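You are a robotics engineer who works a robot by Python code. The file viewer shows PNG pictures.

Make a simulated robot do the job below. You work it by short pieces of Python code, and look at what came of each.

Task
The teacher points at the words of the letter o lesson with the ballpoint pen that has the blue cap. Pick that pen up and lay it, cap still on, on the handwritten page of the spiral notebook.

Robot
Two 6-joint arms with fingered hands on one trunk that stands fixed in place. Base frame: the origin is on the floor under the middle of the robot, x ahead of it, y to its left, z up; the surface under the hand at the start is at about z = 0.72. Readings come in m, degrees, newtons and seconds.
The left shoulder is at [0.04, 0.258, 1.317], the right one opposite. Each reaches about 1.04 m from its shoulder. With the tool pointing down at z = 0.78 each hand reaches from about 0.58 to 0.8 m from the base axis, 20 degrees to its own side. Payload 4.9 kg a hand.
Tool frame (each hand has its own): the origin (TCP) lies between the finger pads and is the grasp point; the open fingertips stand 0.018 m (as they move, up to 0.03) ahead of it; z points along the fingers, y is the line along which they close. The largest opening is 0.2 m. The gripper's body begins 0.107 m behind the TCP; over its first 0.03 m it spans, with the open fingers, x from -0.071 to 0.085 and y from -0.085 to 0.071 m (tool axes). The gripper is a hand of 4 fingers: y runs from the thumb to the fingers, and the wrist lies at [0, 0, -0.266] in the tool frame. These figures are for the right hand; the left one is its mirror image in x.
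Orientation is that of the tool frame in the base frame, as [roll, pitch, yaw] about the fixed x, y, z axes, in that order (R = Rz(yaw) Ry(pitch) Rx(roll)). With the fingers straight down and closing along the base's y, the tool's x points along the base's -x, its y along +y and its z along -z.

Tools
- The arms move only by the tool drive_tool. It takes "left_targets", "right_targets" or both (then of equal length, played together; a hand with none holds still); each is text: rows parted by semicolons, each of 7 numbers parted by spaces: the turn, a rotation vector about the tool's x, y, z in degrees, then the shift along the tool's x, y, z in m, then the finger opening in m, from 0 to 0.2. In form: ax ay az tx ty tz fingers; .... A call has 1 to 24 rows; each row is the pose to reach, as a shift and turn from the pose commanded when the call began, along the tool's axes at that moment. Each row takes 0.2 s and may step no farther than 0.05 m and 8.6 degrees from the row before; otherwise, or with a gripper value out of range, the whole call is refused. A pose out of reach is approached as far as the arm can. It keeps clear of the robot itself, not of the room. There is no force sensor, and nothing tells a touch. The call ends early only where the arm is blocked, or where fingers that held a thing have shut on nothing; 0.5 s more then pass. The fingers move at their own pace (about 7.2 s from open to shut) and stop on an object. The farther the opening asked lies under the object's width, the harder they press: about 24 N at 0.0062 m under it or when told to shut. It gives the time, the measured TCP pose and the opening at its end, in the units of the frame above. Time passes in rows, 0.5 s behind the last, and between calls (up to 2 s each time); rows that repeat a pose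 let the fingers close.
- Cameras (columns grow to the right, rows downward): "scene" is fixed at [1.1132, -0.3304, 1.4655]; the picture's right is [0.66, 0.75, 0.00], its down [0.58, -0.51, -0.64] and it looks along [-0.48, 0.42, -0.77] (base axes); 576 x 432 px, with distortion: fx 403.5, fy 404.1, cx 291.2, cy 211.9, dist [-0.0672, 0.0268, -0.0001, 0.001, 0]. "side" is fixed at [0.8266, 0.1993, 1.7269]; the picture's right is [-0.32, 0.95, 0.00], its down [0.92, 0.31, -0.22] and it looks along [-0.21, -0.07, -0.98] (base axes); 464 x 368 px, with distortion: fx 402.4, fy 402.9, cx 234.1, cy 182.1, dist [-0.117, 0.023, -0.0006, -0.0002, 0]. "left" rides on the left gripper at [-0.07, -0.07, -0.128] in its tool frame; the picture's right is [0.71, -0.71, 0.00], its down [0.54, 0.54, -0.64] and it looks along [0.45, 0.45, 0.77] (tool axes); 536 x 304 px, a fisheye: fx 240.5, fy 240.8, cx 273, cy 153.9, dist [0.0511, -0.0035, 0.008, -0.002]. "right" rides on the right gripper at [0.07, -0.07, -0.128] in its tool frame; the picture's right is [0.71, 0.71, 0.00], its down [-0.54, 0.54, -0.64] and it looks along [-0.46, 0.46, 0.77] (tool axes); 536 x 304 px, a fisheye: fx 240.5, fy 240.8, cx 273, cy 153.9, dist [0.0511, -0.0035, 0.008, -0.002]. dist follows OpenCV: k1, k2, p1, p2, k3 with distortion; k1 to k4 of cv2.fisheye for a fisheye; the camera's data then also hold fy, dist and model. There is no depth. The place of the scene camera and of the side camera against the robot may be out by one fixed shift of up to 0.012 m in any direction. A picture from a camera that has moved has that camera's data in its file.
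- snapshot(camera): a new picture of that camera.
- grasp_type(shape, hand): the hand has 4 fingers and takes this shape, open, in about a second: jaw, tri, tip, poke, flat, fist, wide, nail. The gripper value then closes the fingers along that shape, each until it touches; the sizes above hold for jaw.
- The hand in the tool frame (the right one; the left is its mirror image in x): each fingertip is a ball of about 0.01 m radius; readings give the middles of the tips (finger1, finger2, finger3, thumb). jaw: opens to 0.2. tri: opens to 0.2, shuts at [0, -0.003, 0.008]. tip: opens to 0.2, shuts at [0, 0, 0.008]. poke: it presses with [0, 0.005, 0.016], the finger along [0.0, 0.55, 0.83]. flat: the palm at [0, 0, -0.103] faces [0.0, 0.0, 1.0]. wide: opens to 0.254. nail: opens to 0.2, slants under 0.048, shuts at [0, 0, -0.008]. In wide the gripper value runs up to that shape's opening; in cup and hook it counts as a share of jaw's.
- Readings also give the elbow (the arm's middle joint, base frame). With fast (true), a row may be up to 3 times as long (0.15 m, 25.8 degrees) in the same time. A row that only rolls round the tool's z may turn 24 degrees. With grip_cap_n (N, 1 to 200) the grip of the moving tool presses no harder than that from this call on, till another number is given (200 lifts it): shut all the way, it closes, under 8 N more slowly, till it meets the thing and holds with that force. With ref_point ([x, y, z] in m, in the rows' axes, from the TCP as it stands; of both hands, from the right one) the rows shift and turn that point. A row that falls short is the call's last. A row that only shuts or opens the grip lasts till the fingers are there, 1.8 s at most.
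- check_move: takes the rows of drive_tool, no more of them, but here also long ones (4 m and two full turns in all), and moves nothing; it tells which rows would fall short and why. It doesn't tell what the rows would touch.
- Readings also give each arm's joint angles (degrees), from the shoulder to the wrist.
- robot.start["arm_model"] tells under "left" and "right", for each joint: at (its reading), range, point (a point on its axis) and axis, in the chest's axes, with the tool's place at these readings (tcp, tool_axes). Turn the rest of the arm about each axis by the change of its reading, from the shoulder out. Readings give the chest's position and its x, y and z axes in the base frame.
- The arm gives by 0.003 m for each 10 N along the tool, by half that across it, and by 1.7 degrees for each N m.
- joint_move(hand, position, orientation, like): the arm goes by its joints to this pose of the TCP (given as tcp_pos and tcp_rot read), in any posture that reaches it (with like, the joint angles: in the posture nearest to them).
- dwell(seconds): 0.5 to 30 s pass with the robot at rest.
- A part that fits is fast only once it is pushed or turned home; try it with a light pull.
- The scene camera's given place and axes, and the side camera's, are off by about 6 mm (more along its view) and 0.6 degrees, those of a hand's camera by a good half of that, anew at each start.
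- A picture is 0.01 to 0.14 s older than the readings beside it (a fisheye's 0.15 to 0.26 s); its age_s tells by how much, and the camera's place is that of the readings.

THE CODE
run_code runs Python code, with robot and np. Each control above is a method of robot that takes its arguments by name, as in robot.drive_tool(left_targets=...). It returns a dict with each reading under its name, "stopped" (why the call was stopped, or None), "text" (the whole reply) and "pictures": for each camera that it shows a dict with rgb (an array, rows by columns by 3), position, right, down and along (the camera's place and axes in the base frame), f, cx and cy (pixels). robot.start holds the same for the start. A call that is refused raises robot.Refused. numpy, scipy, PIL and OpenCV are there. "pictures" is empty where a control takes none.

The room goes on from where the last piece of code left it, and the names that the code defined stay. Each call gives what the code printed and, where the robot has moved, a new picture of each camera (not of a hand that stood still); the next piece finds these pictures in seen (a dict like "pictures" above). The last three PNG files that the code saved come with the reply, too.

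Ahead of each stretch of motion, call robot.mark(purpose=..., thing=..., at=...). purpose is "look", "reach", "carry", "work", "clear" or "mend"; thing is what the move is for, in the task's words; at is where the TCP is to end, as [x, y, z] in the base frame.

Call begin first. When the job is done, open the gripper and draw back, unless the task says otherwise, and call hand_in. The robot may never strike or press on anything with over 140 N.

Request:
begin()

```text
The code runs in /workdir/runs/start0.
time_s: 0.0
left_tcp_pos: [0.609, 0.4678, 0.9427]
left_tcp_rot: [179.9, 0.0, -169.5]
left_finger_gap: 0.1996
left_shape: jaw
left_fingertips: [[-0.11, -0.0001, 0.0079], [0.0001, 0.1108, 0.0075], [0.1097, -0.0005, 0.0083], [-0.0002, -0.1103, 0.0087]]
left_joint angles: [31.9, 28.1, 0.0, 84.3, 136.7, 159.2, -152.4]
left_elbow: [0.241, 0.4336, 1.0545]
right_tcp_pos: [0.6967, -0.1984, 0.9387]
right_tcp_rot: [180.0, 0.1, -169.6]
right_finger_gap: 0.2
right_shape: jaw
right_fingertips: [[0.109, -0.0001, 0.0079], [0.0007, 0.1097, 0.0086], [-0.1089, -0.0004, 0.0076], [-0.0006, -0.1097, 0.009]]
right_joint angles: [43.8, -6.2, 0.0, 70.3, 112.1, 151.4, 18.8]
right_elbow: [0.3203, -0.2174, 1.0703]
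chest position: [0.0002, 0.0004, 1.3167]
chest axes: [[1.0, 0.0, 0.0], [0.0, 1.0, 0.0], [0.0, 0.0, 1.0]]
at 0 s; pictures: scene, right, left, side
```

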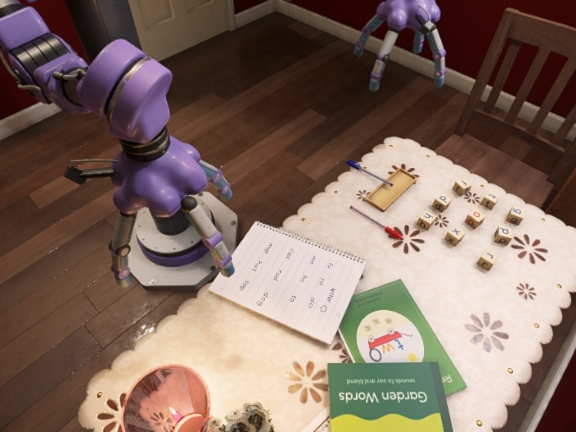

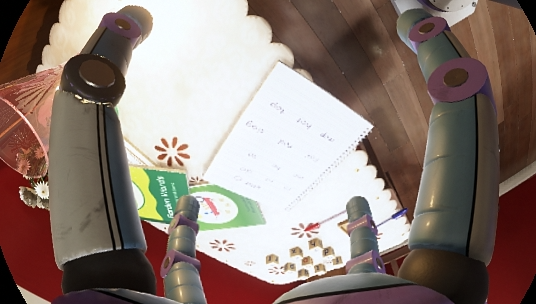

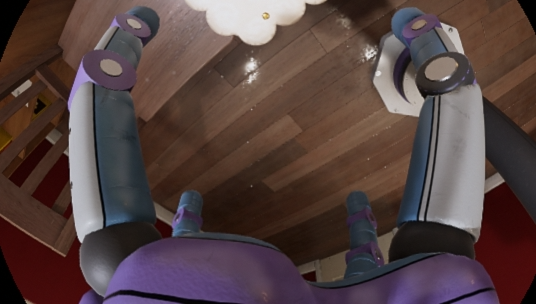

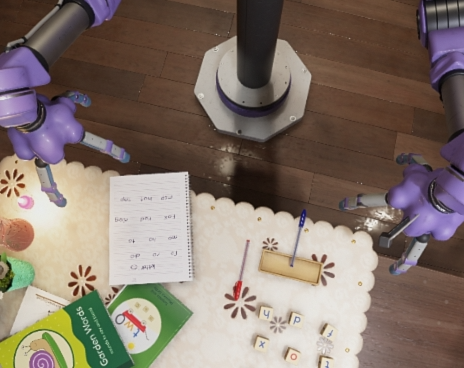

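```python
from PIL import Image
import cv2
S=robot.start
print({k:(v if k not in('pictures','text') else '') for k,v in S.items()})
P=S['pictures']
for k,p in P.items():
    print(k,{a:b for a,b in p.items() if a!='rgb'})
def crop(p,box,s,name):
    im=Image.fromarray(p['rgb']).crop(box); im=im.resize((im.width*s,im.height*s),Image.BICUBIC); im.save(name)
crop(P['scene'],(330,140,450,250),8,'a.png')
crop(P['side'],(220,190,350,310),8,'b.png')
crop(P['right'],(290,170,430,280),7,'c.png')
```

```text
{'stopped': None, 'text': '', 'time_s': 0.0, 'left_tcp_pos': [0.609, 0.4678, 0.9427], 'left_tcp_rot': [179.9, 0.0, -169.5], 'left_finger_gap': 0.1996, 'left_shape': 'jaw', 'left_fingertips': [[-0.11, -0.0001, 0.0079], [0.0001, 0.1108, 0.0075], [0.1097, -0.0005, 0.0083], [-0.0002, -0.1103, 0.0087]], 'left_joint angles': [31.9, 28.1, 0.0, 84.3, 136.7, 159.2, -152.4], 'left_elbow': [0.241, 0.4336, 1.0545], 'right_tcp_pos': [0.6967, -0.1984, 0.9387], 'right_tcp_rot': [180.0, 0.1, -169.6], 'right_finger_gap': 0.2, 'right_shape': 'jaw', 'right_fingertips': [[0.109, -0.0001, 0.0079], [0.0007, 0.1097, 0.0086], [-0.1089, -0.0004, 0.0076], [-0.0006, -0.1097, 0.009]], 'right_joint angles': [43.8, -6.2, 0.0, 70.3, 112.1, 151.4, 18.8], 'right_elbow': [0.3203, -0.2174, 1.0703], 'chest position': [0.0002, 0.0004, 1.3167], 'chest axes': [[1.0, 0.0, 0.0], [0.0, 1.0, 0.0], [0.0, 0.0, 1.0]], 'pictures': '', 'arm_model': {'left': {'at': [31.88, 28.09, 0.0, 84.31, 136.73, 159.25, -152.36], 'range': [[-66.0, 170.0], [-23.0, 147.0], [0.0, 0.0], [2.0, 144.0], [-164.0, 164.0], [-164.0, 164.0], [-172.0, 172.0]], 'point': [[0.04, 0.1817, 0.0], [0.04, 0.2581, 0.0], [0.0922, 0.3108, -0.0839], [0.2417, 0.4338, -0.2623], [0.3676, 0.4551, -0.2309], [0.6087, 0.4677, -0.1089], [0.6087, 0.4677, -0.1639]], 'axis':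 [[0.0, -1.0, 0.0], [0.8492, 0.0, 0.5281], [0.0, 0.0, 0.0], [0.2486, -0.8822, -0.3998], [-0.8912, -0.0467, -0.4512], [-0.8277, 0.2548, 0.4999], [-0.0003, 0.0001, 1.0]], 'slides': [False, False, False, False, False, False, False], 'tcp': [0.6087, 0.4677, -0.3746], 'tool_axes': [[-0.9832, -0.1827, -0.0002], [-0.1827, 0.9832, -0.0001], [0.0003, -0.0001, -1.0]]}, 'right': {'at': [43.78, -6.21, 0.0, 70.27, 112.11, 151.44, 18.79], 'range': [[-66.0, 170.0], [-23.0, 147.0], [0.0, 0.0], [2.0, 144.0], [-164.0, 164.0], [-164.0, 164.0], [-172.0, 172.0]], 'point': [[0.04, -0.1817, 0.0], [0.04, -0.2581, 0.0], [0.117, -0.246, -0.0804], [0.3203, -0.2178, -0.2452], [0.4496, -0.2098, -0.2229], [0.6963, -0.1999, -0.1123], [0.6963, -0.1999, -0.1673]], 'axis': [[0.0, -1.0, 0.0], [-0.722, 0.0, -0.6919], [0.0, 0.0, 0.0], [0.0748, -0.9941, -0.0781], [0.9118, 0.0365, 0.409], [0.7556, 0.4239, -0.4994], [0.0006, 0.0007, -1.0]], 'slides': [False, False, False, False, False, False, False], 'tcp': [0.6965, -0.1997, -0.378], 'tool_axes': [[-0.9833, -0.1821, -0.0007], [-0.1821, 0.9833, 0.0006], [0.0006, 0.0007, -1.0]]}}}
scene {'position': array([ 1.1132, -0.3304,  1.4655]), 'right': array([0.6599, 0.7514, 0.    ]), 'down': array([ 0.5759, -0.5058, -0.6422]), 'along': array([-0.4826,  0.4238, -0.7665]), 'f': 403.5, 'cx': 291.2, 'cy': 211.9, 'fy': 404.1, 'dist': array([-0.0672,  0.0268, -0.0001,  0.001 ,  0.    ]), 'model': 'radial', 'age_s': 0.053}
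right {'position': array([ 0.6421, -0.2827,  1.0671]), 'right': array([-8.237e-01,  5.669e-01,  7.000e-04]), 'down': array([0.4343, 0.6303, 0.6436]), 'along': array([ 0.3644,  0.5304, -0.7654]), 'f': 240.5, 'cx': 273.0, 'cy': 153.9, 'fy': 240.8, 'dist': array([ 0.0511, -0.0035,  0.008 , -0.002 ]), 'model': 'fisheye', 'age_s': 0.183}
left {'position': array([0.6906, 0.4102, 1.0709]), 'right': array([-5.661e-01, -8.243e-01,  8.000e-04]), 'down': array([-0.6311,  0.4341,  0.6428]), 'along': array([-0.5302,  0.3635, -0.766 ]), 'f': 240.5, 'cx': 273.0, 'cy': 153.9, 'fy': 240.8, 'dist': array([ 0.0511, -0.0035,  0.008 , -0.002 ]), 'model': 'fisheye', 'age_s': 0.217}
side {'position': array([0.8266, 0.1993, 1.7269]), 'right': array([-0.3195,  0.9476,  0.    ]), 'down': array([ 0.9246,  0.3117, -0.2191]), 'along': array([-0.2076, -0.07  , -0.9757]), 'f': 402.4, 'cx': 234.1, 'cy': 182.1, 'fy': 402.9, 'dist': array([-0.117 ,  0.023 , -0.0006, -0.0002,  0.    ]), 'model': 'radial', 'age_s': 0.039}
at 0 s; pictures: a.png, b.png, c.png
```

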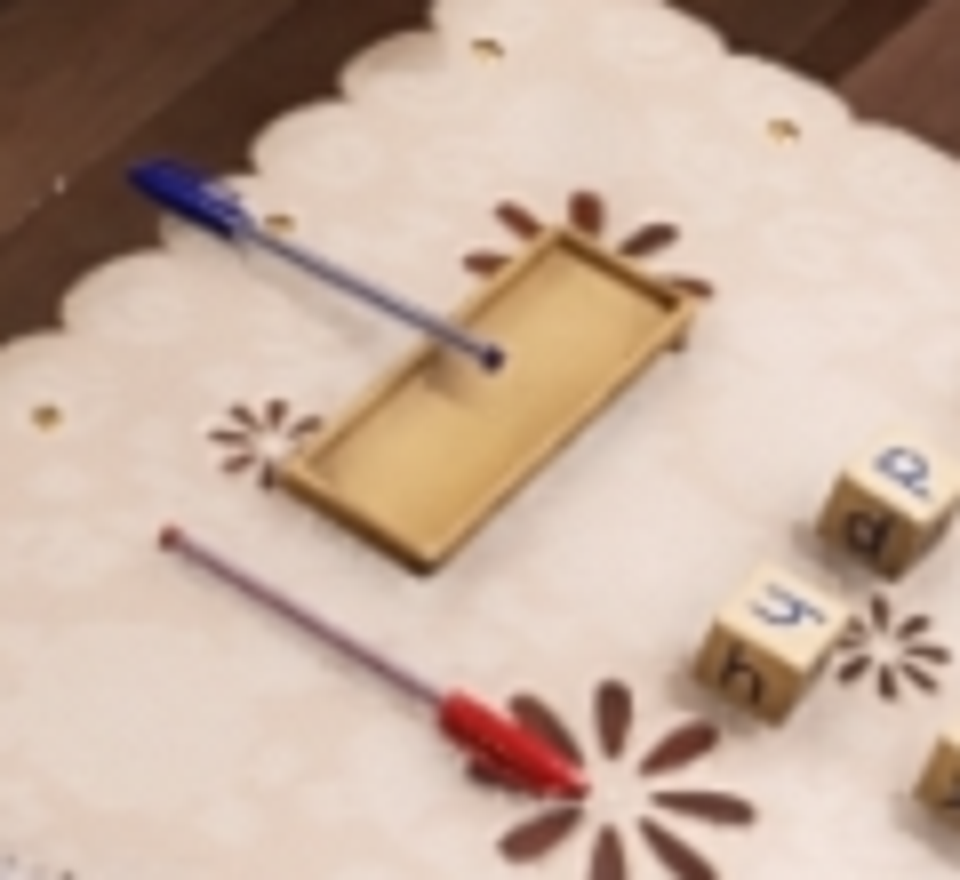

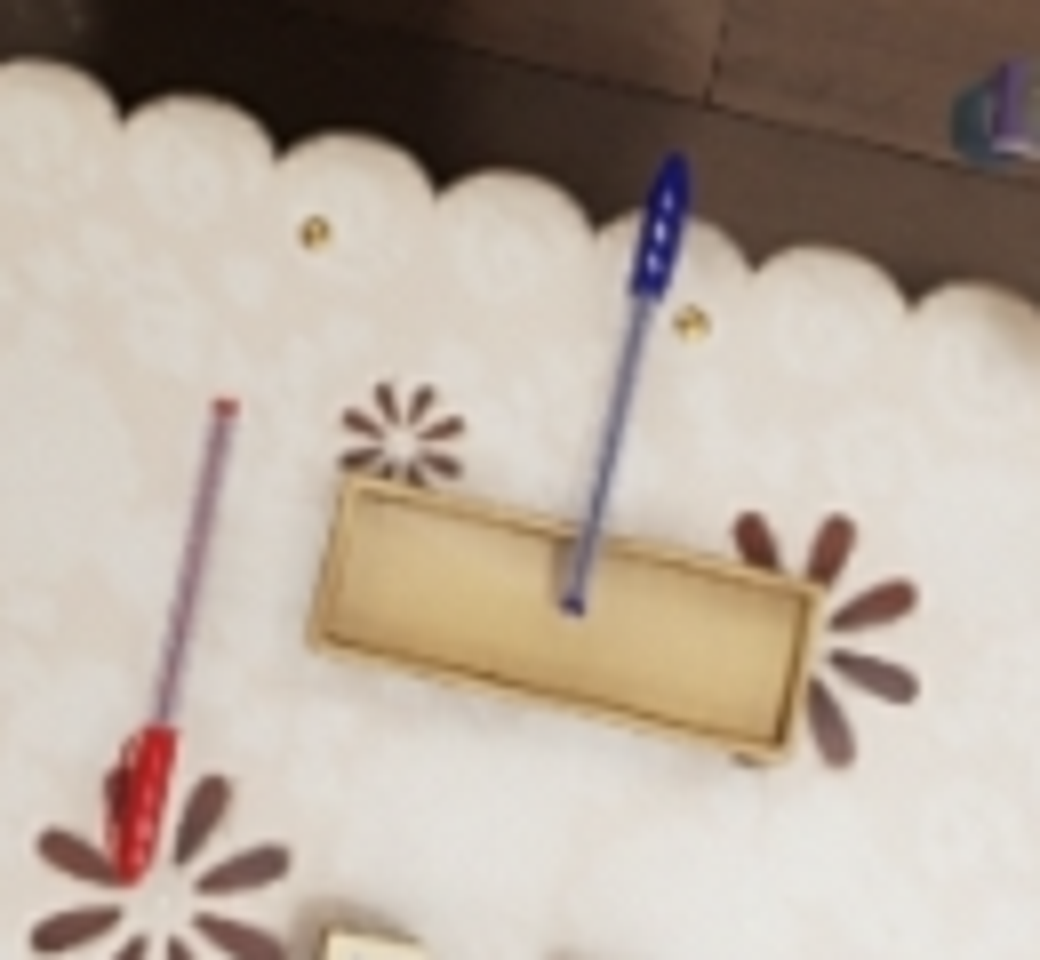

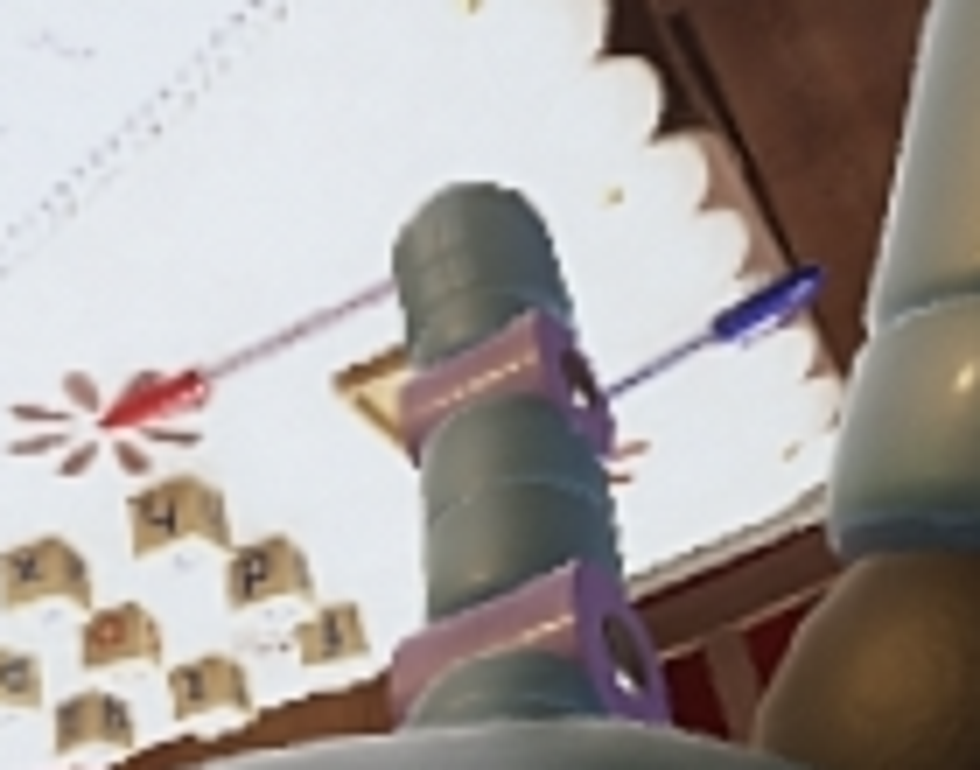

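```python
def ray(p,u,v):
    K=np.array([[p['f'],0,p['cx']],[0,p['fy'],p['cy']],[0,0,1.]])
    pt=np.array([[[u,v]]],float)
    if p['model']=='fisheye': x,y=cv2.fisheye.undistortPoints(pt,K,np.array(p['dist']))[0,0]
    else: x,y=cv2.undistortPoints(pt,K,np.array(p['dist']))[0,0]
    d=x*p['right']+y*p['down']+p['along']
    return np.array(p['position']),d/np.linalg.norm(d)
def proj(p,X):
    X=np.atleast_2d(X)-p['position']
    C=np.stack([X@p['right'],X@p['down'],X@p['along']],1)
    K=np.array([[p['f'],0,p['cx']],[0,p['fy'],p['cy']],[0,0,1.]])
    if p['model']=='fisheye': o,_=cv2.fisheye.projectPoints(C[None],np.zeros(3),np.zeros(3),K,np.array(p['dist']))
    else: o,_=cv2.projectPoints(C,np.zeros(3),np.zeros(3),K,np.array(p['dist']))
    return o.reshape(-1,2)
def tri(*rs):
    A=np.zeros((3,3));b=np.zeros(3)
    for o,d in rs:
        M=np.eye(3)-np.outer(d,d);A+=M;b+=M@o
    X=np.linalg.solve(A,b)
    return X,[round(float(np.linalg.norm(np.cross(X-o,d))),4) for o,d in rs]
def onz(r,z): o,d=r; return o+d*(z-o[2])/d[2]
np.set_printoptions(precision=4,suppress=True)
sc=lambda u,v: ray(P['scene'],330+u/8-.5,140+v/8-.5)
sd=lambda u,v: ray(P['side'],220+u/8-.5,190+v/8-.5)
rt=lambda u,v: ray(P['right'],290+u/7-.5,170+v/7-.5)
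for n,rs in dict(captip=[sc(130,173),sd(677,152)],captip3=[sc(130,173),sd(677,152),rt(822,272)],capbase=[sc(240,227),sd(648,295)],capbase3=[sc(240,227),sd(648,295),rt(718,330)],tail=[sc(493,357),sd(572,605)],
  redtail=[sc(170,538),sd(225,408)],redtip=[sc(588,792),sd(128,884)],redtip3=[sc(588,792),sd(128,884),rt(100,422)],stud=[sc(279,220),sd(691,323)],stud2=[sc(46,415),sd(315,232)],
  tr1=[sc(277,468),sd(345,477)],tr2=[sc(430,560),sd(310,642)],tr3=[sc(697,303),sd(790,760)],tr4=[sc(557,224),sd(825,590)],flow=[sc(607,793),sd(158,897)]).items():
    print(n,*tri(*rs))
crop(P['scene'],(195,205,385,355),5,'a.png')
crop(P['side'],(95,160,215,300),7,'b.png')
crop(P['right'],(190,50,390,220),5,'c.png')
```

```text
captip [0.6141 0.3133 0.7204] [0.0077, 0.0077]
captip3 [0.6172 0.3117 0.7237] [0.0091, 0.0067, 0.0034]
capbase [0.661  0.3165 0.7272] [0.0084, 0.0084]
capbase3 [0.6629 0.3156 0.7276] [0.0095, 0.0074, 0.0033]
tail [0.7608 0.3206 0.7415] [0.0079, 0.0079]
redtail [0.7364 0.2025 0.7241] [0.0078, 0.0078]
redtip [0.882  0.2202 0.7279] [0.0077, 0.0077]
redtip3 [0.8835 0.219  0.7263] [0.0087, 0.0072, 0.0041]
stud [0.6645 0.3325 0.7229] [0.0083, 0.0083]
stud2 [0.6748 0.2118 0.722 ] [0.008, 0.008]
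tr1 [0.7439 0.2431 0.7318] [0.0094, 0.0094]
tr2 [0.7966 0.2498 0.7309] [0.0071, 0.0071]
tr3 [0.7837 0.3991 0.731 ] [0.0081, 0.0081]
tr4 [0.7308 0.3945 0.7303] [0.0087, 0.0087]
flow [0.8832 0.2302 0.7196] [0.0077, 0.0077]
at 0 s; pictures: a.png, b.png, c.png
```

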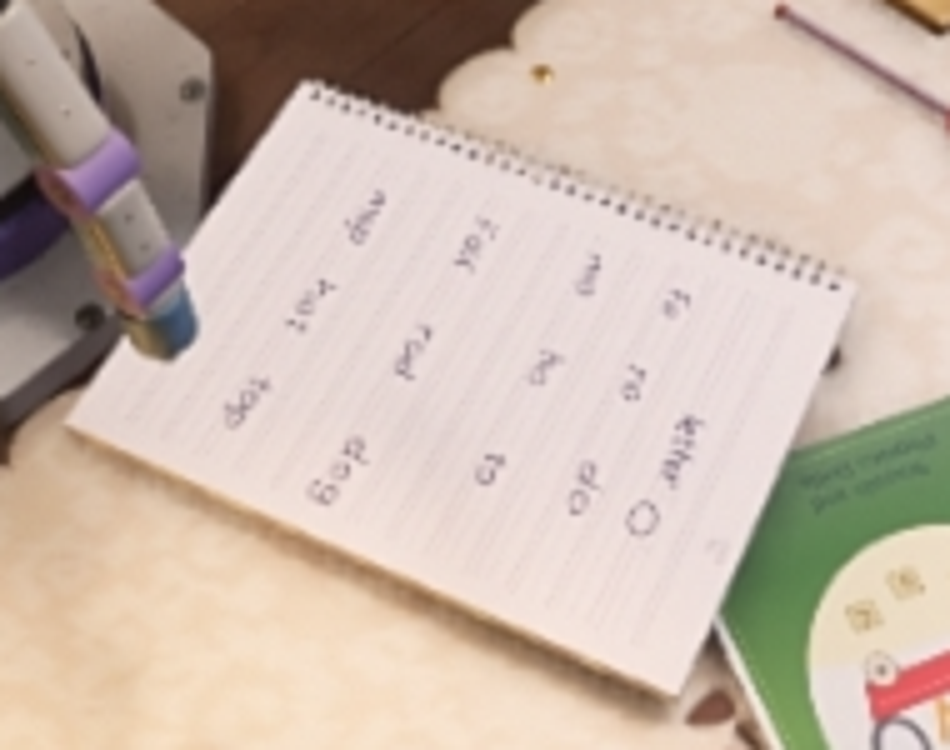

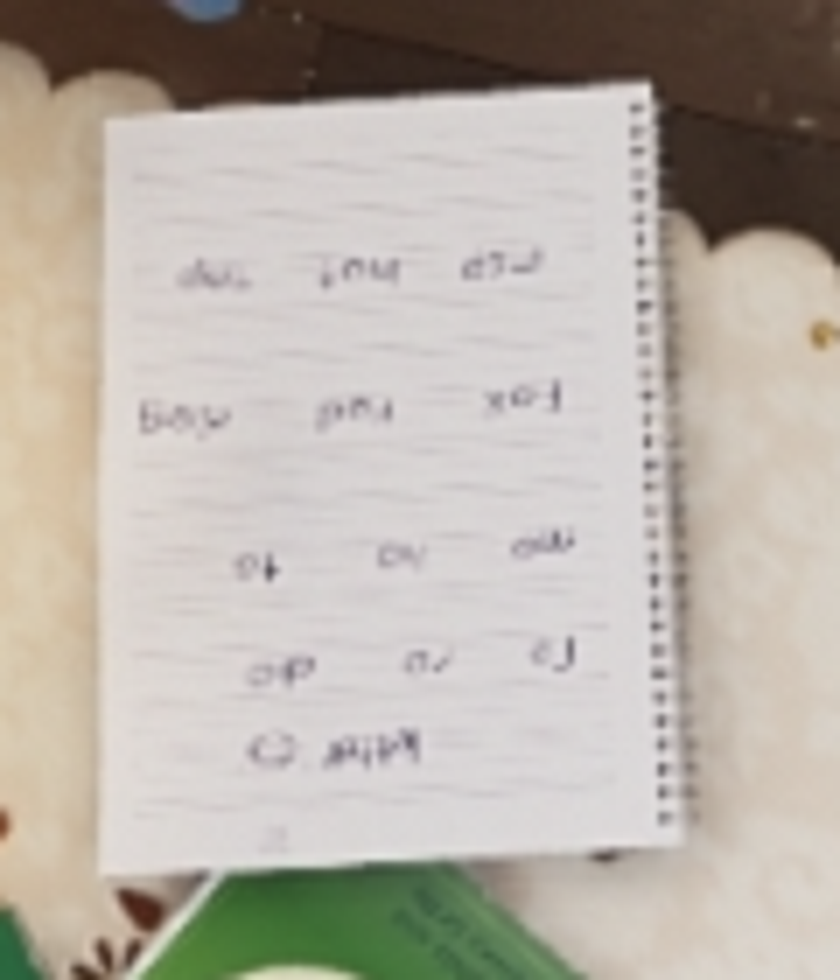

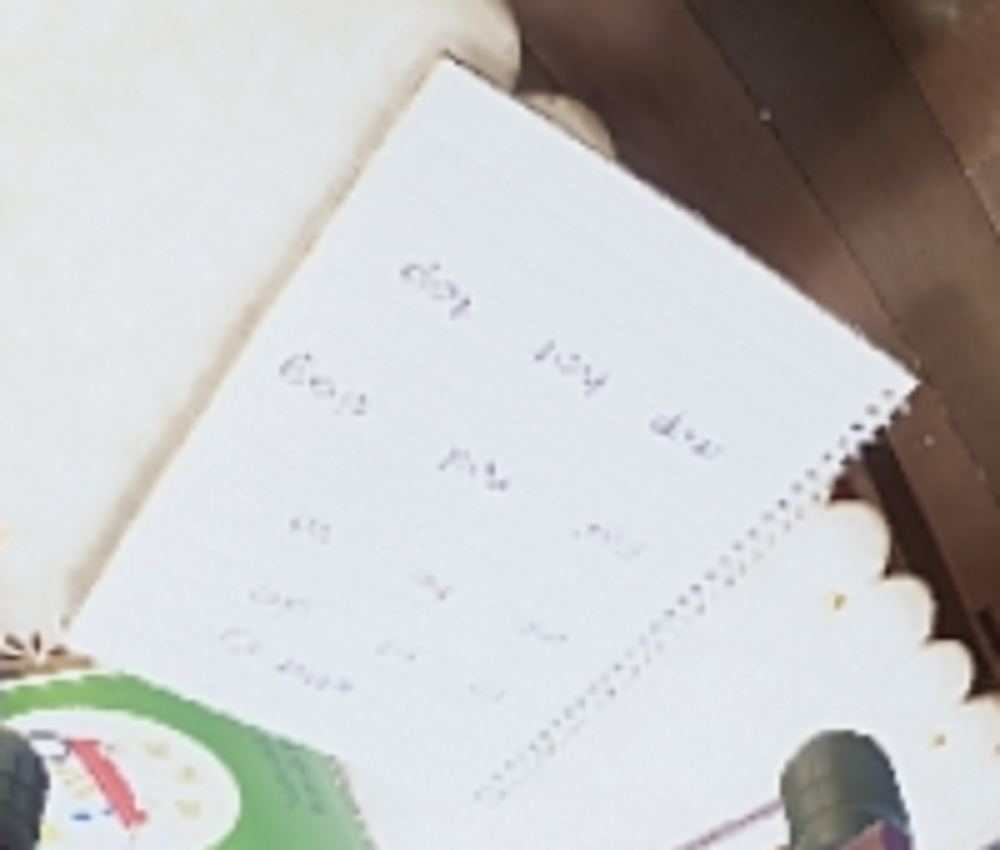

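```python
sc2=lambda u,v: ray(P['scene'],195+u/5-.5,205+v/5-.5)
sd2=lambda u,v: ray(P['side'],95+u/7-.5,160+v/7-.5)
rt2=lambda u,v: ray(P['right'],190+u/5-.5,50+v/5-.5)
for n,rs in dict(c1=[sc2(303,80),sd2(650,82),rt2(919,381)],c2=[sc2(66,424),sd2(106,120),rt2(444,55)],c3=[sc2(677,696),sd2(101,876),rt2(64,640)],c4=[sc2(857,288),sd2(682,845)],O=[sc2(642,518),sd2(272,750),rt2(238,642)],rod=[sc2(413,352),sd2(355,412),rt2(474,468)],stud=[sc2(543,73),sd2(823,335),rt2(836,600)]).items():
    print(n,*tri(*rs), tri(*rs[:2])[0])
from scipy.spatial.transform import Rotation as Rot
def RR(e): return Rot.from_euler('xyz',e,degrees=True).as_matrix()
tips={h:np.array(S[h+'_tcp_pos'])+np.array(S[h+'_fingertips'])@RR(S[h+'_tcp_rot']).T for h in('left','right')}
def cropm(p,box,s,name,X):
    im=Image.fromarray(p['rgb']).crop(box); im=np.array(im.resize((im.width*s,im.height*s),Image.BICUBIC))
    for u,v in proj(p,X):
        cv2.drawMarker(im,(int((u+.5-box[0])*s),int((v+.5-box[1])*s)),(0,255,0),cv2.MARKER_CROSS,12,1)
    Image.fromarray(im).save(name)
cropm(P['side'],(325,140,464,290),7,'a.png',tips['left'])
cropm(P['scene'],(340,0,460,105),8,'b.png',tips['left'])
cropm(P['scene'],(100,150,250,300),6,'c.png',tips['right'])
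```

```text
c1 [ 0.62   -0.0001  0.7277] [0.0077, 0.0069, 0.0012] [0.6191 0.0002 0.7271]
c2 [ 0.6978 -0.1865  0.7275] [0.0067, 0.0068, 0.0009] [ 0.6977 -0.1861  0.728 ]
c3 [ 0.9492 -0.0826  0.7385] [0.0071, 0.0071, 0.0022] [ 0.9486 -0.0815  0.7387]
c4 [0.8712 0.1052 0.735 ] [0.0078, 0.0078] [0.8712 0.1052 0.735 ]
O [ 0.8893 -0.042   0.739 ] [0.0077, 0.0073, 0.0033] [ 0.8881 -0.0406  0.7384]
rod [ 0.7692 -0.0583  0.7327] [0.0077, 0.0071, 0.0025] [ 0.7679 -0.0574  0.7321]
stud [0.6871 0.0907 0.7211] [0.0076, 0.0068, 0.0014] [0.6863 0.0911 0.7209]
at 0 s; pictures: a.png, b.png, c.png
```

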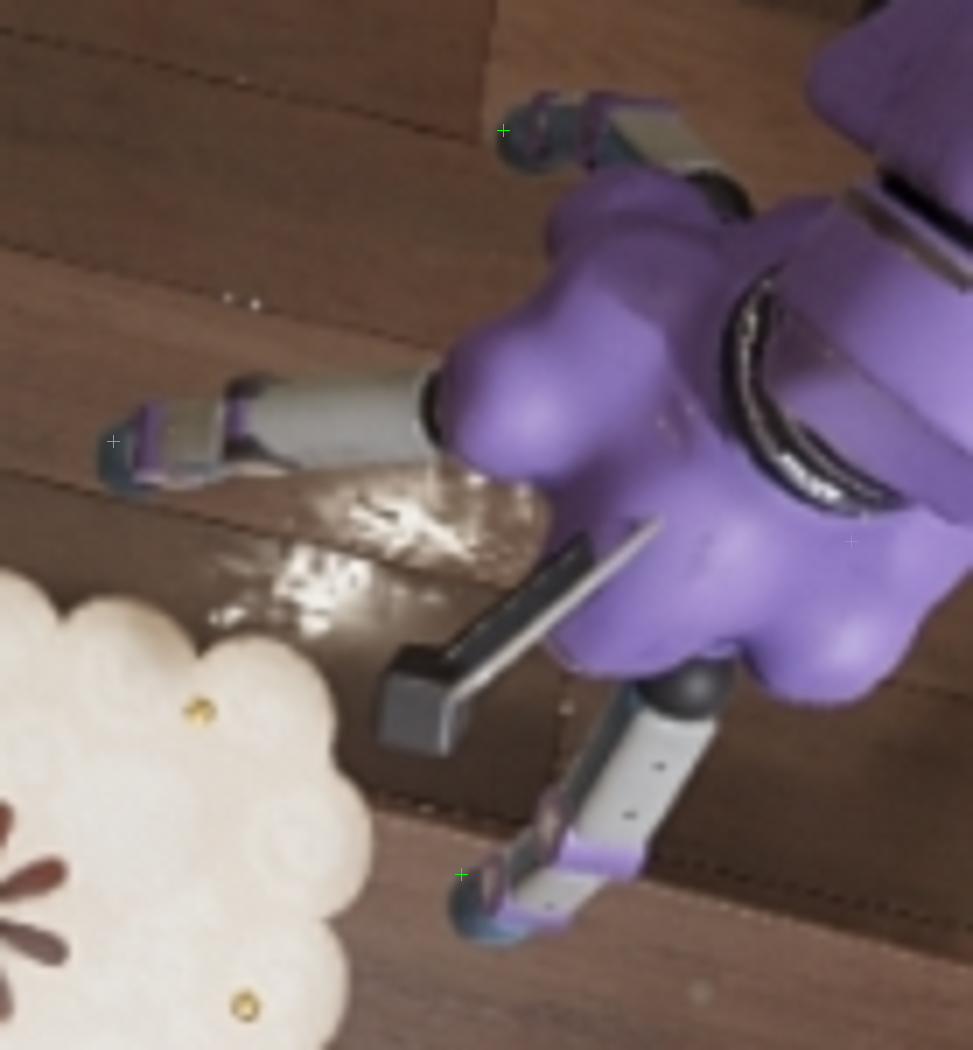

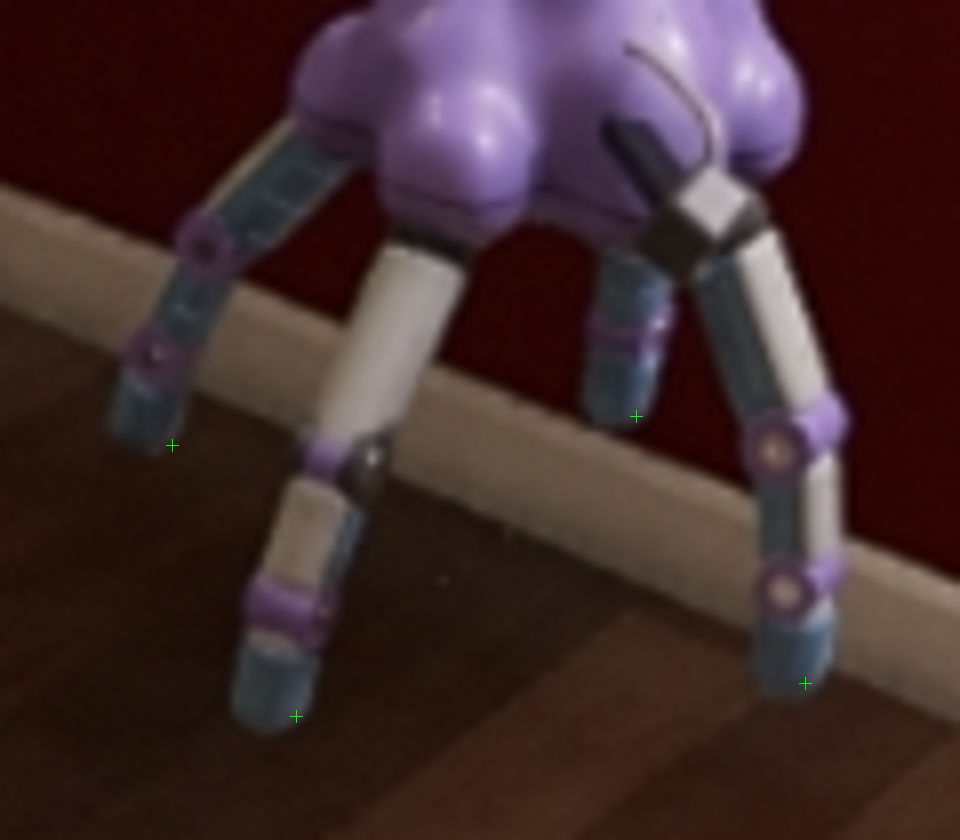

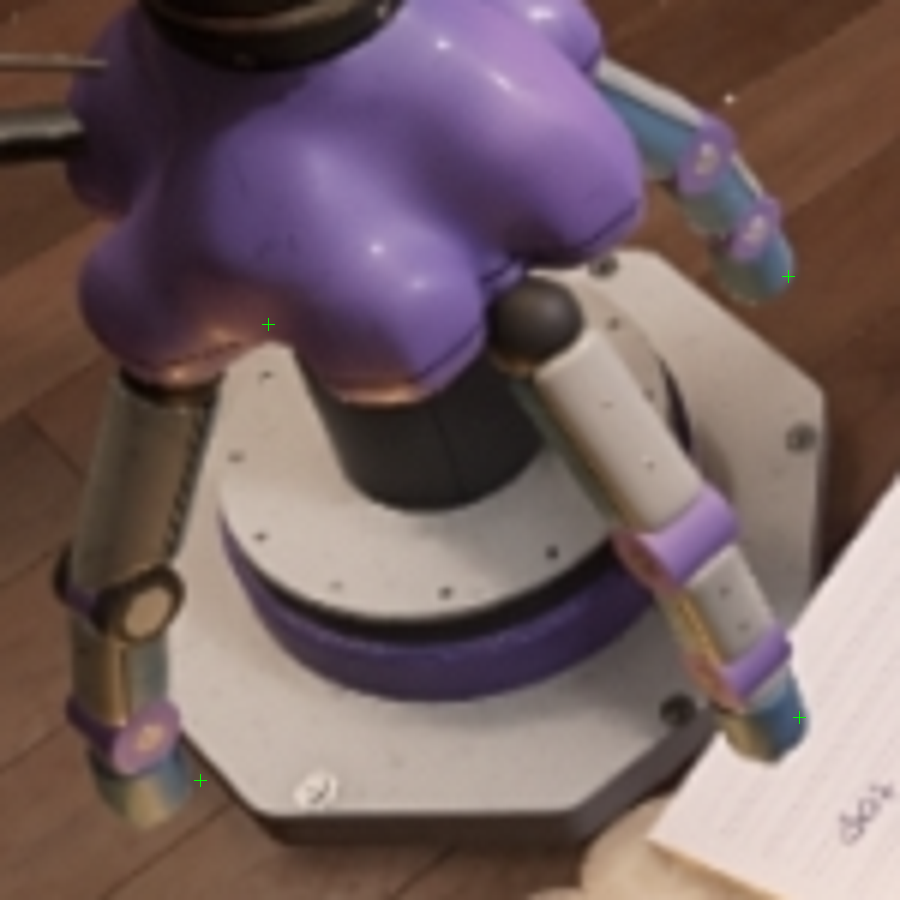

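```python
cropm(P['side'],(10,80,150,220),7,'a.png',tips['right'])
cropm(P['left'],(0,0,536,304),2,'b.png',tips['left'])
cropm(P['right'],(0,0,536,304),2,'c.png',tips['right'])
print(tips)
for c in('side','scene'):
    for h in tips: print(c,h,proj(P[c],tips[h]))
print(proj(P['left'],tips['left']))
import inspect
print([m for m in dir(robot) if not m.startswith('_')])
```

```text
{'left': array([[0.7172, 0.4878, 0.9348],
       [0.5887, 0.5767, 0.9354],
       [0.5012, 0.4473, 0.9344],
       [0.6293, 0.3594, 0.9338]]), 'right': array([[ 0.5895, -0.2182,  0.9306],
       [ 0.6762, -0.0906,  0.9301],
       [ 0.8039, -0.1791,  0.9313],
       [ 0.7171, -0.3062,  0.9297]])}
side left [[390.3917 264.4309]
 [446.0751 216.8325]
 [396.4902 158.1257]
 [340.6958 202.5795]]
side right [[ 86.6405 101.3485]
 [125.0343 155.6699]
 [ 62.7426 199.3234]
 [ 27.1561 142.7746]]
scene left [[440.1713  84.8778]
 [419.0187  51.6076]
 [361.0833  55.165 ]
 [376.5555  89.057 ]]
scene right [[144.2333 203.5283]
 [230.9319 195.6637]
 [232.8006 269.0966]
 [132.9595 279.5241]]
[[138.3663  33.5854]
 [189.3928 205.883 ]
 [353.4737 204.3484]
 [403.0899  32.1388]]
['Refused', 'start']
at 0 s; pictures: a.png, b.png, c.png
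```

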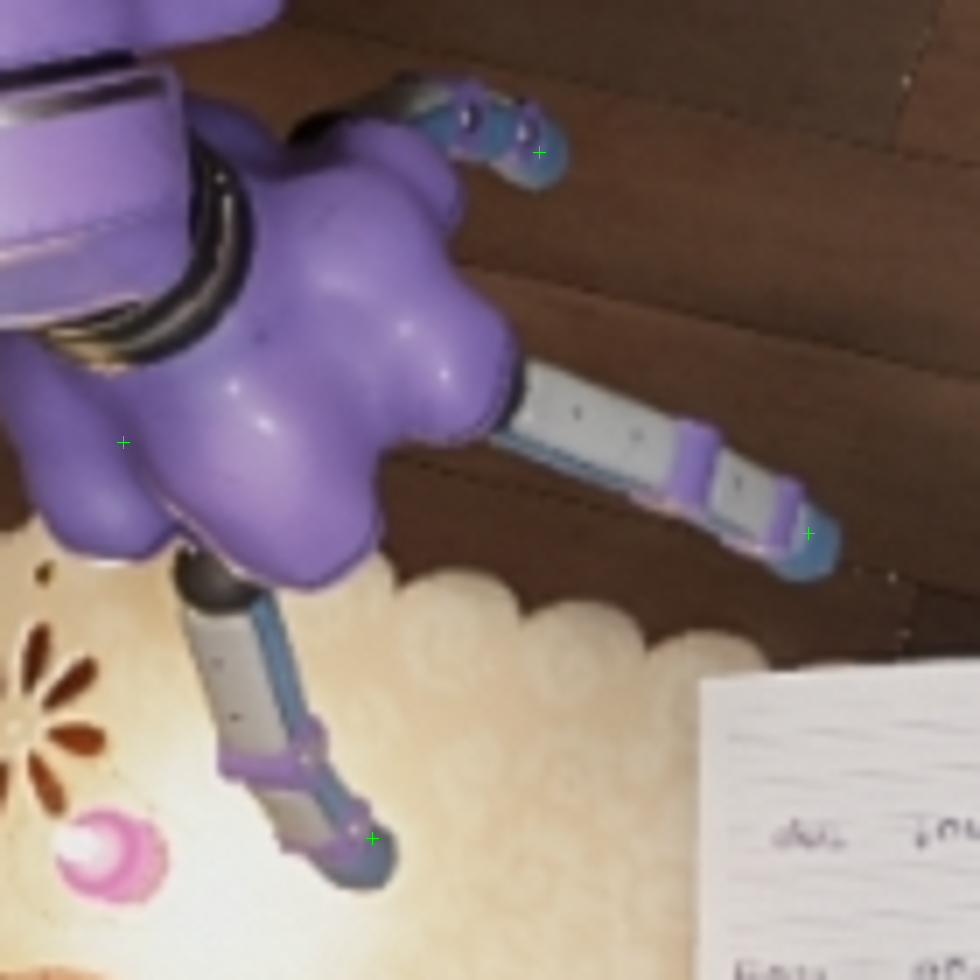

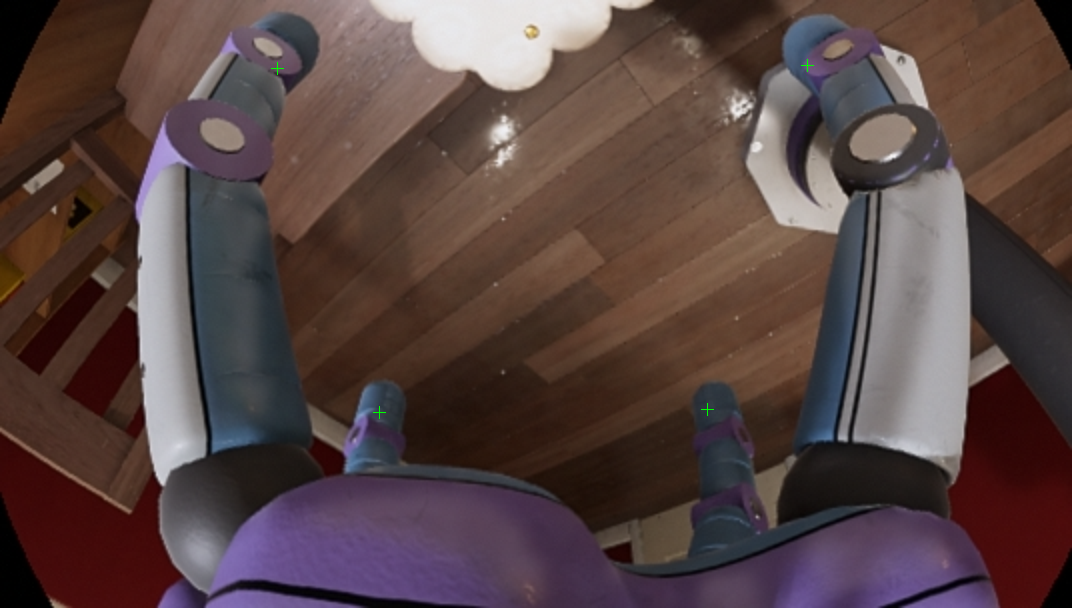

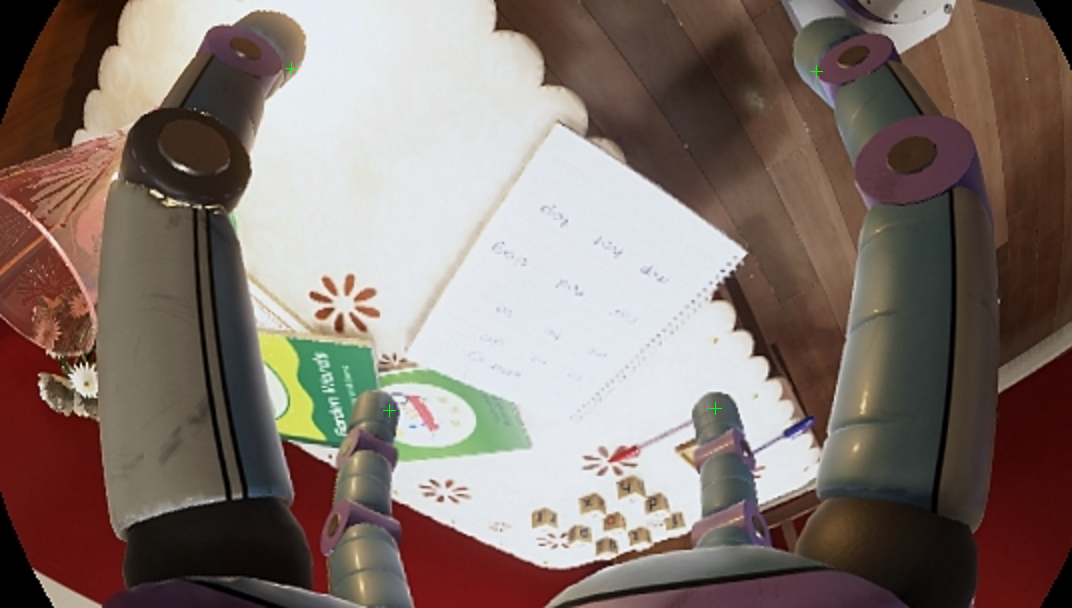

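```python
from scipy.optimize import least_squares
def px(b,s): return lambda u,v:(b[0]+u/s-.5,b[1]+v/s-.5)
A1,B1,C1=px((330,140),8),px((220,190),8),px((290,170),7)
A2,B2,C2=px((195,205),5),px((95,160),7),px((190,50),5)
B3,A3,A4,B4,H=px((325,140),7),px((340,0),8),px((100,150),6),px((10,80),7),px((0,0),2)
pics={'sc':('scene',P['scene']),'sd':('side',P['side']),'r0':('right',P['right']),'l0':('left',P['left'])}
obs={'captip':dict(sc=A1(130,173),sd=B1(677,152),r0=C1(822,272)),'capbase':dict(sc=A1(240,227),sd=B1(648,295),r0=C1(718,330)),'tail':dict(sc=A1(493,357),sd=B1(572,605)),
'redtail':dict(sc=A1(170,538),sd=B1(225,408)),'redtip':dict(sc=A1(588,792),sd=B1(128,884),r0=C1(100,422)),'stud':dict(sc=A1(279,220),sd=B1(691,323)),'stud2':dict(sc=A1(46,415),sd=B1(315,232),r0=C1(612,196)),
'stud3':dict(sc=A2(543,73),sd=B2(823,335),r0=C2(836,600)),'stud0':dict(sc=A1(487,47),sd=B3(200,711),l0=H(531,32)),'stud00':dict(sc=A1(783,128),sd=B3(245,1005)),
'tr2':dict(sc=A1(430,560),sd=B1(310,642)),'tr3':dict(sc=A1(697,303),sd=B1(790,760)),'tr4':dict(sc=A1(557,224),sd=B1(825,590)),'flow':dict(sc=A1(607,793),sd=B1(158,897)),
'c1':dict(sc=A2(303,80),sd=B2(650,82),r0=C2(919,381)),'c2':dict(sc=A2(66,424),sd=B2(106,120),r0=C2(444,55)),'c3':dict(sc=A2(677,696),sd=B2(101,876),r0=C2(64,640)),'c4':dict(sc=A2(857,288),sd=B2(682,845)),'O':dict(sc=A2(642,518),sd=B2(272,750),r0=C2(238,642))}
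def tipo(r,h,i,pic,uv):
    return (np.array(r[h+'_tcp_pos']),RR(r[h+'_tcp_rot']),np.array(r[h+'_fingertips'][i]),pic,uv)
tobs=[tipo(S,'left',2,'sd',B3(530,140)),tipo(S,'left',3,'sd',B3(130,460)),tipo(S,'left',0,'sd',B3(482,908)),
tipo(S,'left',2,'sc',A3(146,420)),tipo(S,'left',3,'sc',A3(272,695)),tipo(S,'left',1,'sc',A3(618,393)),tipo(S,'left',0,'sc',A3(792,663)),
tipo(S,'right',1,'sc',A4(757,266)),tipo(S,'right',2,'sc',A4(764,717)),tipo(S,'right',3,'sc',A4(140,782)),
tipo(S,'right',0,'sd',B4(535,155)),tipo(S,'right',1,'sd',B4(803,543)),tipo(S,'right',2,'sd',B4(360,853)),
tipo(S,'left',1,'l0',H(383,402)),tipo(S,'left',2,'l0',H(715,403)),tipo(S,'left',0,'l0',H(286,44)),tipo(S,'left',3,'l0',H(818,47)),
tipo(S,'right',1,'r0',H(715,413)),tipo(S,'right',2,'r0',H(376,411)),tipo(S,'right',3,'r0',H(271,43)),tipo(S,'right',0,'r0',H(828,50))]
cams=['scene','side','right','left']
def corr(p,d):
    M=np.stack([p['right'],p['down'],p['along']],1); U,_,Vt=np.linalg.svd(M); M=U@Vt
    M2=M@Rot.from_rotvec(d[:3]).as_matrix()
    q=dict(p); q['position']=p['position']+M@d[3:]; q['right'],q['down'],q['along']=M2.T; return q
def bundle(extra=None):
    names=list(obs)
    X0=np.array([tri(*[ray(pics[k][1],*uv) for k,uv in obs[n].items()])[0] for n in names])
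    def f(x):
        D={c:x[6*i:6*i+6] for i,c in enumerate(cams)}
        Q={k:corr(p,D[c]) for k,(c,p) in pics.items()}
        r=[]
        for c in cams:
            sa,st=(0.6,0.008) if c in('scene','side') else (0.3,0.003)
            r+=list(D[c][:3]/np.radians(sa))+list(D[c][3:]/st)
        dr,dz=x[24:26]; r+=[dr/.005,dz/.005]
        for n,X in zip(names,x[26:].reshape(-1,3)):
            for k,uv in obs[n].items(): r+=list((proj(Q[k],X)[0]-uv)/0.5)
        for t,R,f_,k,uv in tobs:
            g=f_.copy(); g[:2]*=1+dr/np.linalg.norm(g[:2]); g[2]+=dz
            r+=list((proj(Q[k],t+R@g)[0]-uv)/(0.8 if k[0]=='s' else 2))
        return np.array(r)
    o=least_squares(f,np.r_[np.zeros(26),X0.ravel()],loss='soft_l1',x_scale=0.01)
    x=o.x; sig=np.sqrt(np.diag(np.linalg.inv(o.jac.T@o.jac)))
    D={c:x[6*i:6*i+6] for i,c in enumerate(cams)}
    for c in cams: print(c,np.degrees(D[c][:3]),D[c][3:])
    print('tip off',x[24:26],'rms',np.sqrt(np.mean(o.fun**2)),np.abs(o.fun).max())
    W=dict(zip(names,x[26:].reshape(-1,3)))
    for n,s in zip(names,sig[26:].reshape(-1,3)): print(n,W[n],s)
    return D,W
D,W=bundle()
```

```text
scene [-0.1201  0.17   -0.0091] [ 0.0068 -0.      0.0098]
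side [ 0.1495 -0.185  -0.1503] [ 0.001  -0.0024  0.0119]
right [-0.0806  0.3684 -0.4146] [0.0015 0.0029 0.0072]
left [-0.043  -0.0025 -0.1137] [-0.0027  0.0063 -0.    ]
tip off [ 0.0012 -0.0016] rms 0.45412514677913046 2.3981309754735105
captip [0.6176 0.3109 0.7239] [0.0015 0.0016 0.004 ]
capbase [0.6628 0.3149 0.7278] [0.0013 0.0015 0.0038]
tail [0.7614 0.319  0.7419] [0.0013 0.0016 0.0041]
redtail [0.7374 0.2023 0.7251] [0.0014 0.0014 0.004 ]
redtip [0.8813 0.22   0.7271] [0.0012 0.0013 0.0038]
stud [0.6664 0.3306 0.7238] [0.0015 0.0017 0.0042]
stud2 [0.6766 0.2115 0.7228] [0.0012 0.0013 0.0037]
stud3 [0.6875 0.0926 0.7219] [0.0012 0.0013 0.0036]
stud0 [0.6555 0.4511 0.7225] [0.0012 0.0014 0.0041]
stud00 [0.749  0.4937 0.724 ] [0.0015 0.0023 0.0045]
tr2 [0.7969 0.249  0.7316] [0.0014 0.0015 0.004 ]
tr3 [0.784  0.3966 0.7311] [0.0014 0.0018 0.0042]
tr4 [0.7317 0.392  0.7305] [0.0015 0.0018 0.0043]
flow [0.8825 0.2297 0.7203] [0.0013 0.0014 0.004 ]
c1 [0.6216 0.0026 0.7286] [0.0012 0.0011 0.0035]
c2 [ 0.6993 -0.1813  0.7291] [0.0011 0.001  0.0036]
c3 [ 0.9471 -0.0779  0.7399] [0.0013 0.001  0.0035]
c4 [0.8706 0.1062 0.7358] [0.0013 0.0012 0.0039]
O [ 0.8878 -0.0382  0.7403] [0.0012 0.0011 0.0035]
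at 0 s; pictures: none, as the robot has not moved
```

```python
robot.mark(purpose='reach',thing='ballpoint pen with the blue cap',at=[0.693,0.316,0.73])
r=robot.grasp_type(shape='nail',hand='left'); print(r['text'])
R0=np.diag([-1.,1,-1])
def ori(yaw,lean,side=0): # lean>0: fingers point ahead; side>0: fingers point to the left
    return Rot.from_euler('z',yaw,degrees=True).as_matrix()@Rot.from_euler('y',-lean,degrees=True).as_matrix()@Rot.from_euler('x',side,degrees=True).as_matrix()@R0
cur=[np.array(r['left_tcp_pos']),RR(r['left_tcp_rot'])]
def rows(ps):
    return '; '.join(' '.join('%.5f'%v for v in [*Rot.from_matrix(cur[1].T@R).as_rotvec(degrees=True),*(cur[1].T@(np.array(p)-cur[0])),g]) for p,R,g in ps)
for p,R in [((0.693,0.316,0.728),ori(3,7)),((0.76,-0.02,0.737),ori(0,15)),((0.74,-0.02,0.737),ori(0,2)),((0.74,-0.02,0.737),ori(0,8,-5)),((0.74,-0.02,0.737),ori(23,5,-10)),((0.74,-0.04,0.737),ori(70,1,-14))]:
    print(p,robot.check_move(left_targets=rows([((0.693,0.316,0.8),ori(3,7),0.02),(p,R,0.02)]))['text'])
```

```text
time_s: 0.9
left_tcp_pos: [0.609, 0.4677, 0.9426]
left_tcp_rot: [179.9, 0.0, -169.5]
left_finger_gap: 0.1997
left_shape: nail
left_fingertips: [[-0.1408, -0.0001, -0.0093], [0.0001, 0.1108, 0.0075], [0.1408, 0.0, -0.0089], [-0.0002, -0.1103, 0.0087]]
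left_joint angles: [31.9, 28.1, 0.0, 84.3, 136.7, 159.3, -152.4]
left_elbow: [0.241, 0.4336, 1.0545]
right_tcp_pos: [0.6967, -0.1983, 0.9387]
right_tcp_rot: [180.0, 0.1, -169.6]
right_finger_gap: 0.2
right_shape: jaw
right_fingertips: [[0.109, -0.0001, 0.0079], [0.0007, 0.1097, 0.0086], [-0.1089, -0.0004, 0.0076], [-0.0006, -0.1097, 0.009]]
right_joint angles: [43.8, -6.2, 0.0, 70.3, 112.1, 151.4, 18.8]
right_elbow: [0.3203, -0.2174, 1.0703]
chest position: [0.0002, 0.0004, 1.3167]
chest axes: [[1.0, 0.0, 0.0], [0.0, 1.0, 0.0], [0.0, 0.0, 1.0]]
(0.693, 0.316, 0.728) every row is in reach
left fingertips at the last pose, as now bent (base frame): [[0.832, 0.323, 0.754], [0.688, 0.426, 0.72], [0.552, 0.308, 0.72], [0.7, 0.206, 0.72]]
(0.76, -0.02, 0.737) left hand would fall short: row 2 (row 2: the arm would meet the robot's body; short by 0.1 m and 2.0 degrees; no clear posture reaches the last pose from here)
left fingertips at the last pose, as now bent (base frame): [[0.894, -0.02, 0.783], [0.762, 0.09, 0.73], [0.622, -0.02, 0.71], [0.762, -0.13, 0.73]]
(0.74, -0.02, 0.737) left hand would fall short: row 2 (row 2: the arm is stretched; short by 0.059 m and 1.0 degrees; no clear posture reaches the last pose from here)
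left fingertips at the last pose, as now bent (base frame): [[0.881, -0.02, 0.752], [0.74, 0.09, 0.729], [0.599, -0.02, 0.742], [0.74, -0.13, 0.73]]
(0.74, -0.02, 0.737) left hand would fall short: row 2 (row 2: the arm is stretched; short by 0.007 m and 0.0 degrees; no clear posture reaches the last pose from here)
left fingertips at the last pose, as now bent (base frame): [[0.878, -0.019, 0.766], [0.742, 0.089, 0.72], [0.599, -0.02, 0.727], [0.74, -0.131, 0.739]]
(0.74, -0.02, 0.737) every row is in reach
left fingertips at the last pose, as now bent (base frame): [[0.868, 0.036, 0.759], [0.7, 0.079, 0.711], [0.609, -0.074, 0.734], [0.782, -0.122, 0.749]]
(0.74, -0.04, 0.737) left hand would fall short: row 2 (row 2: the arm would meet the robot's body; short by 0.115 m and 21.0 degrees; no clear posture reaches the last pose from here)
left fingertips at the last pose, as now bent (base frame): [[0.786, 0.093, 0.749], [0.642, -0.004, 0.703], [0.69, -0.172, 0.744], [0.842, -0.078, 0.757]]
at 1 s; pictures: scene, side
```

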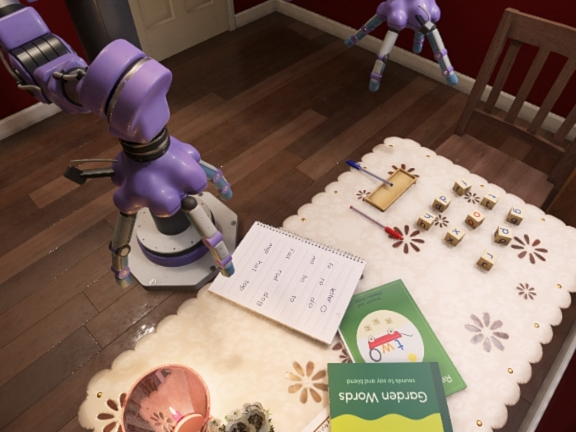

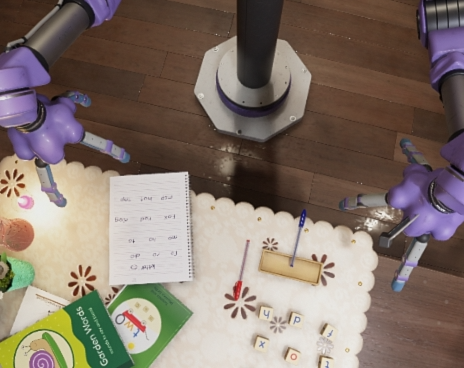

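```python
Q={k:corr(p,D[c]) for k,(c,p) in pics.items()}
for uv in [(757,562),(716,622),(797,668),(850,607),(838,484),(905,528)]:
    print(uv,onz(ray(Q['sc'],*A1(*uv)),0.75))
print(tri(ray(Q['sc'],*A1(757,562)),ray(Q['sd'],*B1(328,932))))
u=(W['c4']-W['c1']);u/=np.linalg.norm(u); v=(W['c2']-W['c1']);v/=np.linalg.norm(v)
print(u,v)
for uu,vv,yaw,le,si in [(0.11,0.06,23,4,-13),(0.11,0.07,23,4,-15),(0.105,0.07,45,3,-13),(0.105,0.08,45,3,-14),(0.105,0.09,45,3,-15),(0.105,0.1,45,3,-15),(0.12,0.08,45,3,-16),(0.12,0.09,45,3,-18),(0.12,0.1,45,3,-18),(0.11,0.065,35,4,-13)]:
    p=W['c1']+uu*u+vv*v+[0,0,.005]
    print(uu,vv,yaw,le,si,p,robot.check_move(left_targets=rows([((0.693,0.316,0.8),ori(3,7),0.02),(p+[0,0,.05],ori(yaw,le,si),0.02),(p,ori(yaw,le,si),0.02)]))['text'].split('\n')[0])
```

```text
(757, 562) [0.8688 0.3059 0.75  ]
(716, 622) [0.8746 0.2788 0.75  ]
(797, 668) [0.9001 0.2825 0.75  ]
(850, 607) [0.8969 0.3124 0.75  ]
(838, 484) [0.8665 0.3489 0.75  ]
(905, 528) [0.8899 0.3496 0.75  ]
(array([0.8759, 0.278 , 0.7794]), [0.0035, 0.0035])
[0.9229 0.384  0.0269] [ 0.389  -0.9212  0.0025]
0.11 0.06 23 4 -13 [ 0.7465 -0.0104  0.7367] every row is in reach
0.11 0.07 23 4 -15 [ 0.7504 -0.0196  0.7367] every row is in reach
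0.105 0.07 45 3 -13 [ 0.7457 -0.0215  0.7366] left hand would fall short: row 2, 3 (row 2: the arm would meet the robot's body; short by 0.074 m and 9.0 degrees; no clear posture reaches the last pose from here)
0.105 0.08 45 3 -14 [ 0.7496 -0.0307  0.7366] left hand would fall short: row 2, 3 (row 2: the arm would meet the robot's body; short by 0.081 m and 9.0 degrees; another posture of the arm reaches the last pose)
0.105 0.09 45 3 -15 [ 0.7535 -0.0399  0.7366] left hand would fall short: row 2, 3 (row 2: the arm would meet the robot's body; short by 0.087 m and 10.0 degrees; another posture of the arm reaches the last pose)
0.105 0.1 45 3 -15 [ 0.7574 -0.0492  0.7366] left hand would fall short: row 2, 3 (row 2: the arm would meet the robot's body; short by 0.091 m and 10.0 degrees; no clear posture reaches the last pose from here)
0.12 0.08 45 3 -16 [ 0.7635 -0.025   0.737 ] left hand would fall short: row 2, 3 (row 2: the arm would meet the robot's body; short by 0.048 m and 6.0 degrees; another posture of the arm reaches the last pose)
0.12 0.09 45 3 -18 [ 0.7674 -0.0342  0.737 ] left hand would fall short: row 2, 3 (row 2: the arm would meet the robot's body; short by 0.055 m and 7.0 degrees; another posture of the arm reaches the last pose)
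0.12 0.1 45 3 -18 [ 0.7713 -0.0434  0.737 ] left hand would fall short: row 2, 3 (row 2: the arm would meet the robot's body; short by 0.058 m and 7.0 degrees; no clear posture reaches the last pose from here)
0.11 0.065 35 4 -13 [ 0.7484 -0.015   0.7367] left hand would fall short: row 2, 3 (row 2: the arm would meet the robot's body; short by 0.051 m and 5.0 degrees; another posture of the arm reaches the last pose)
at 1 s; pictures: scene, side
```

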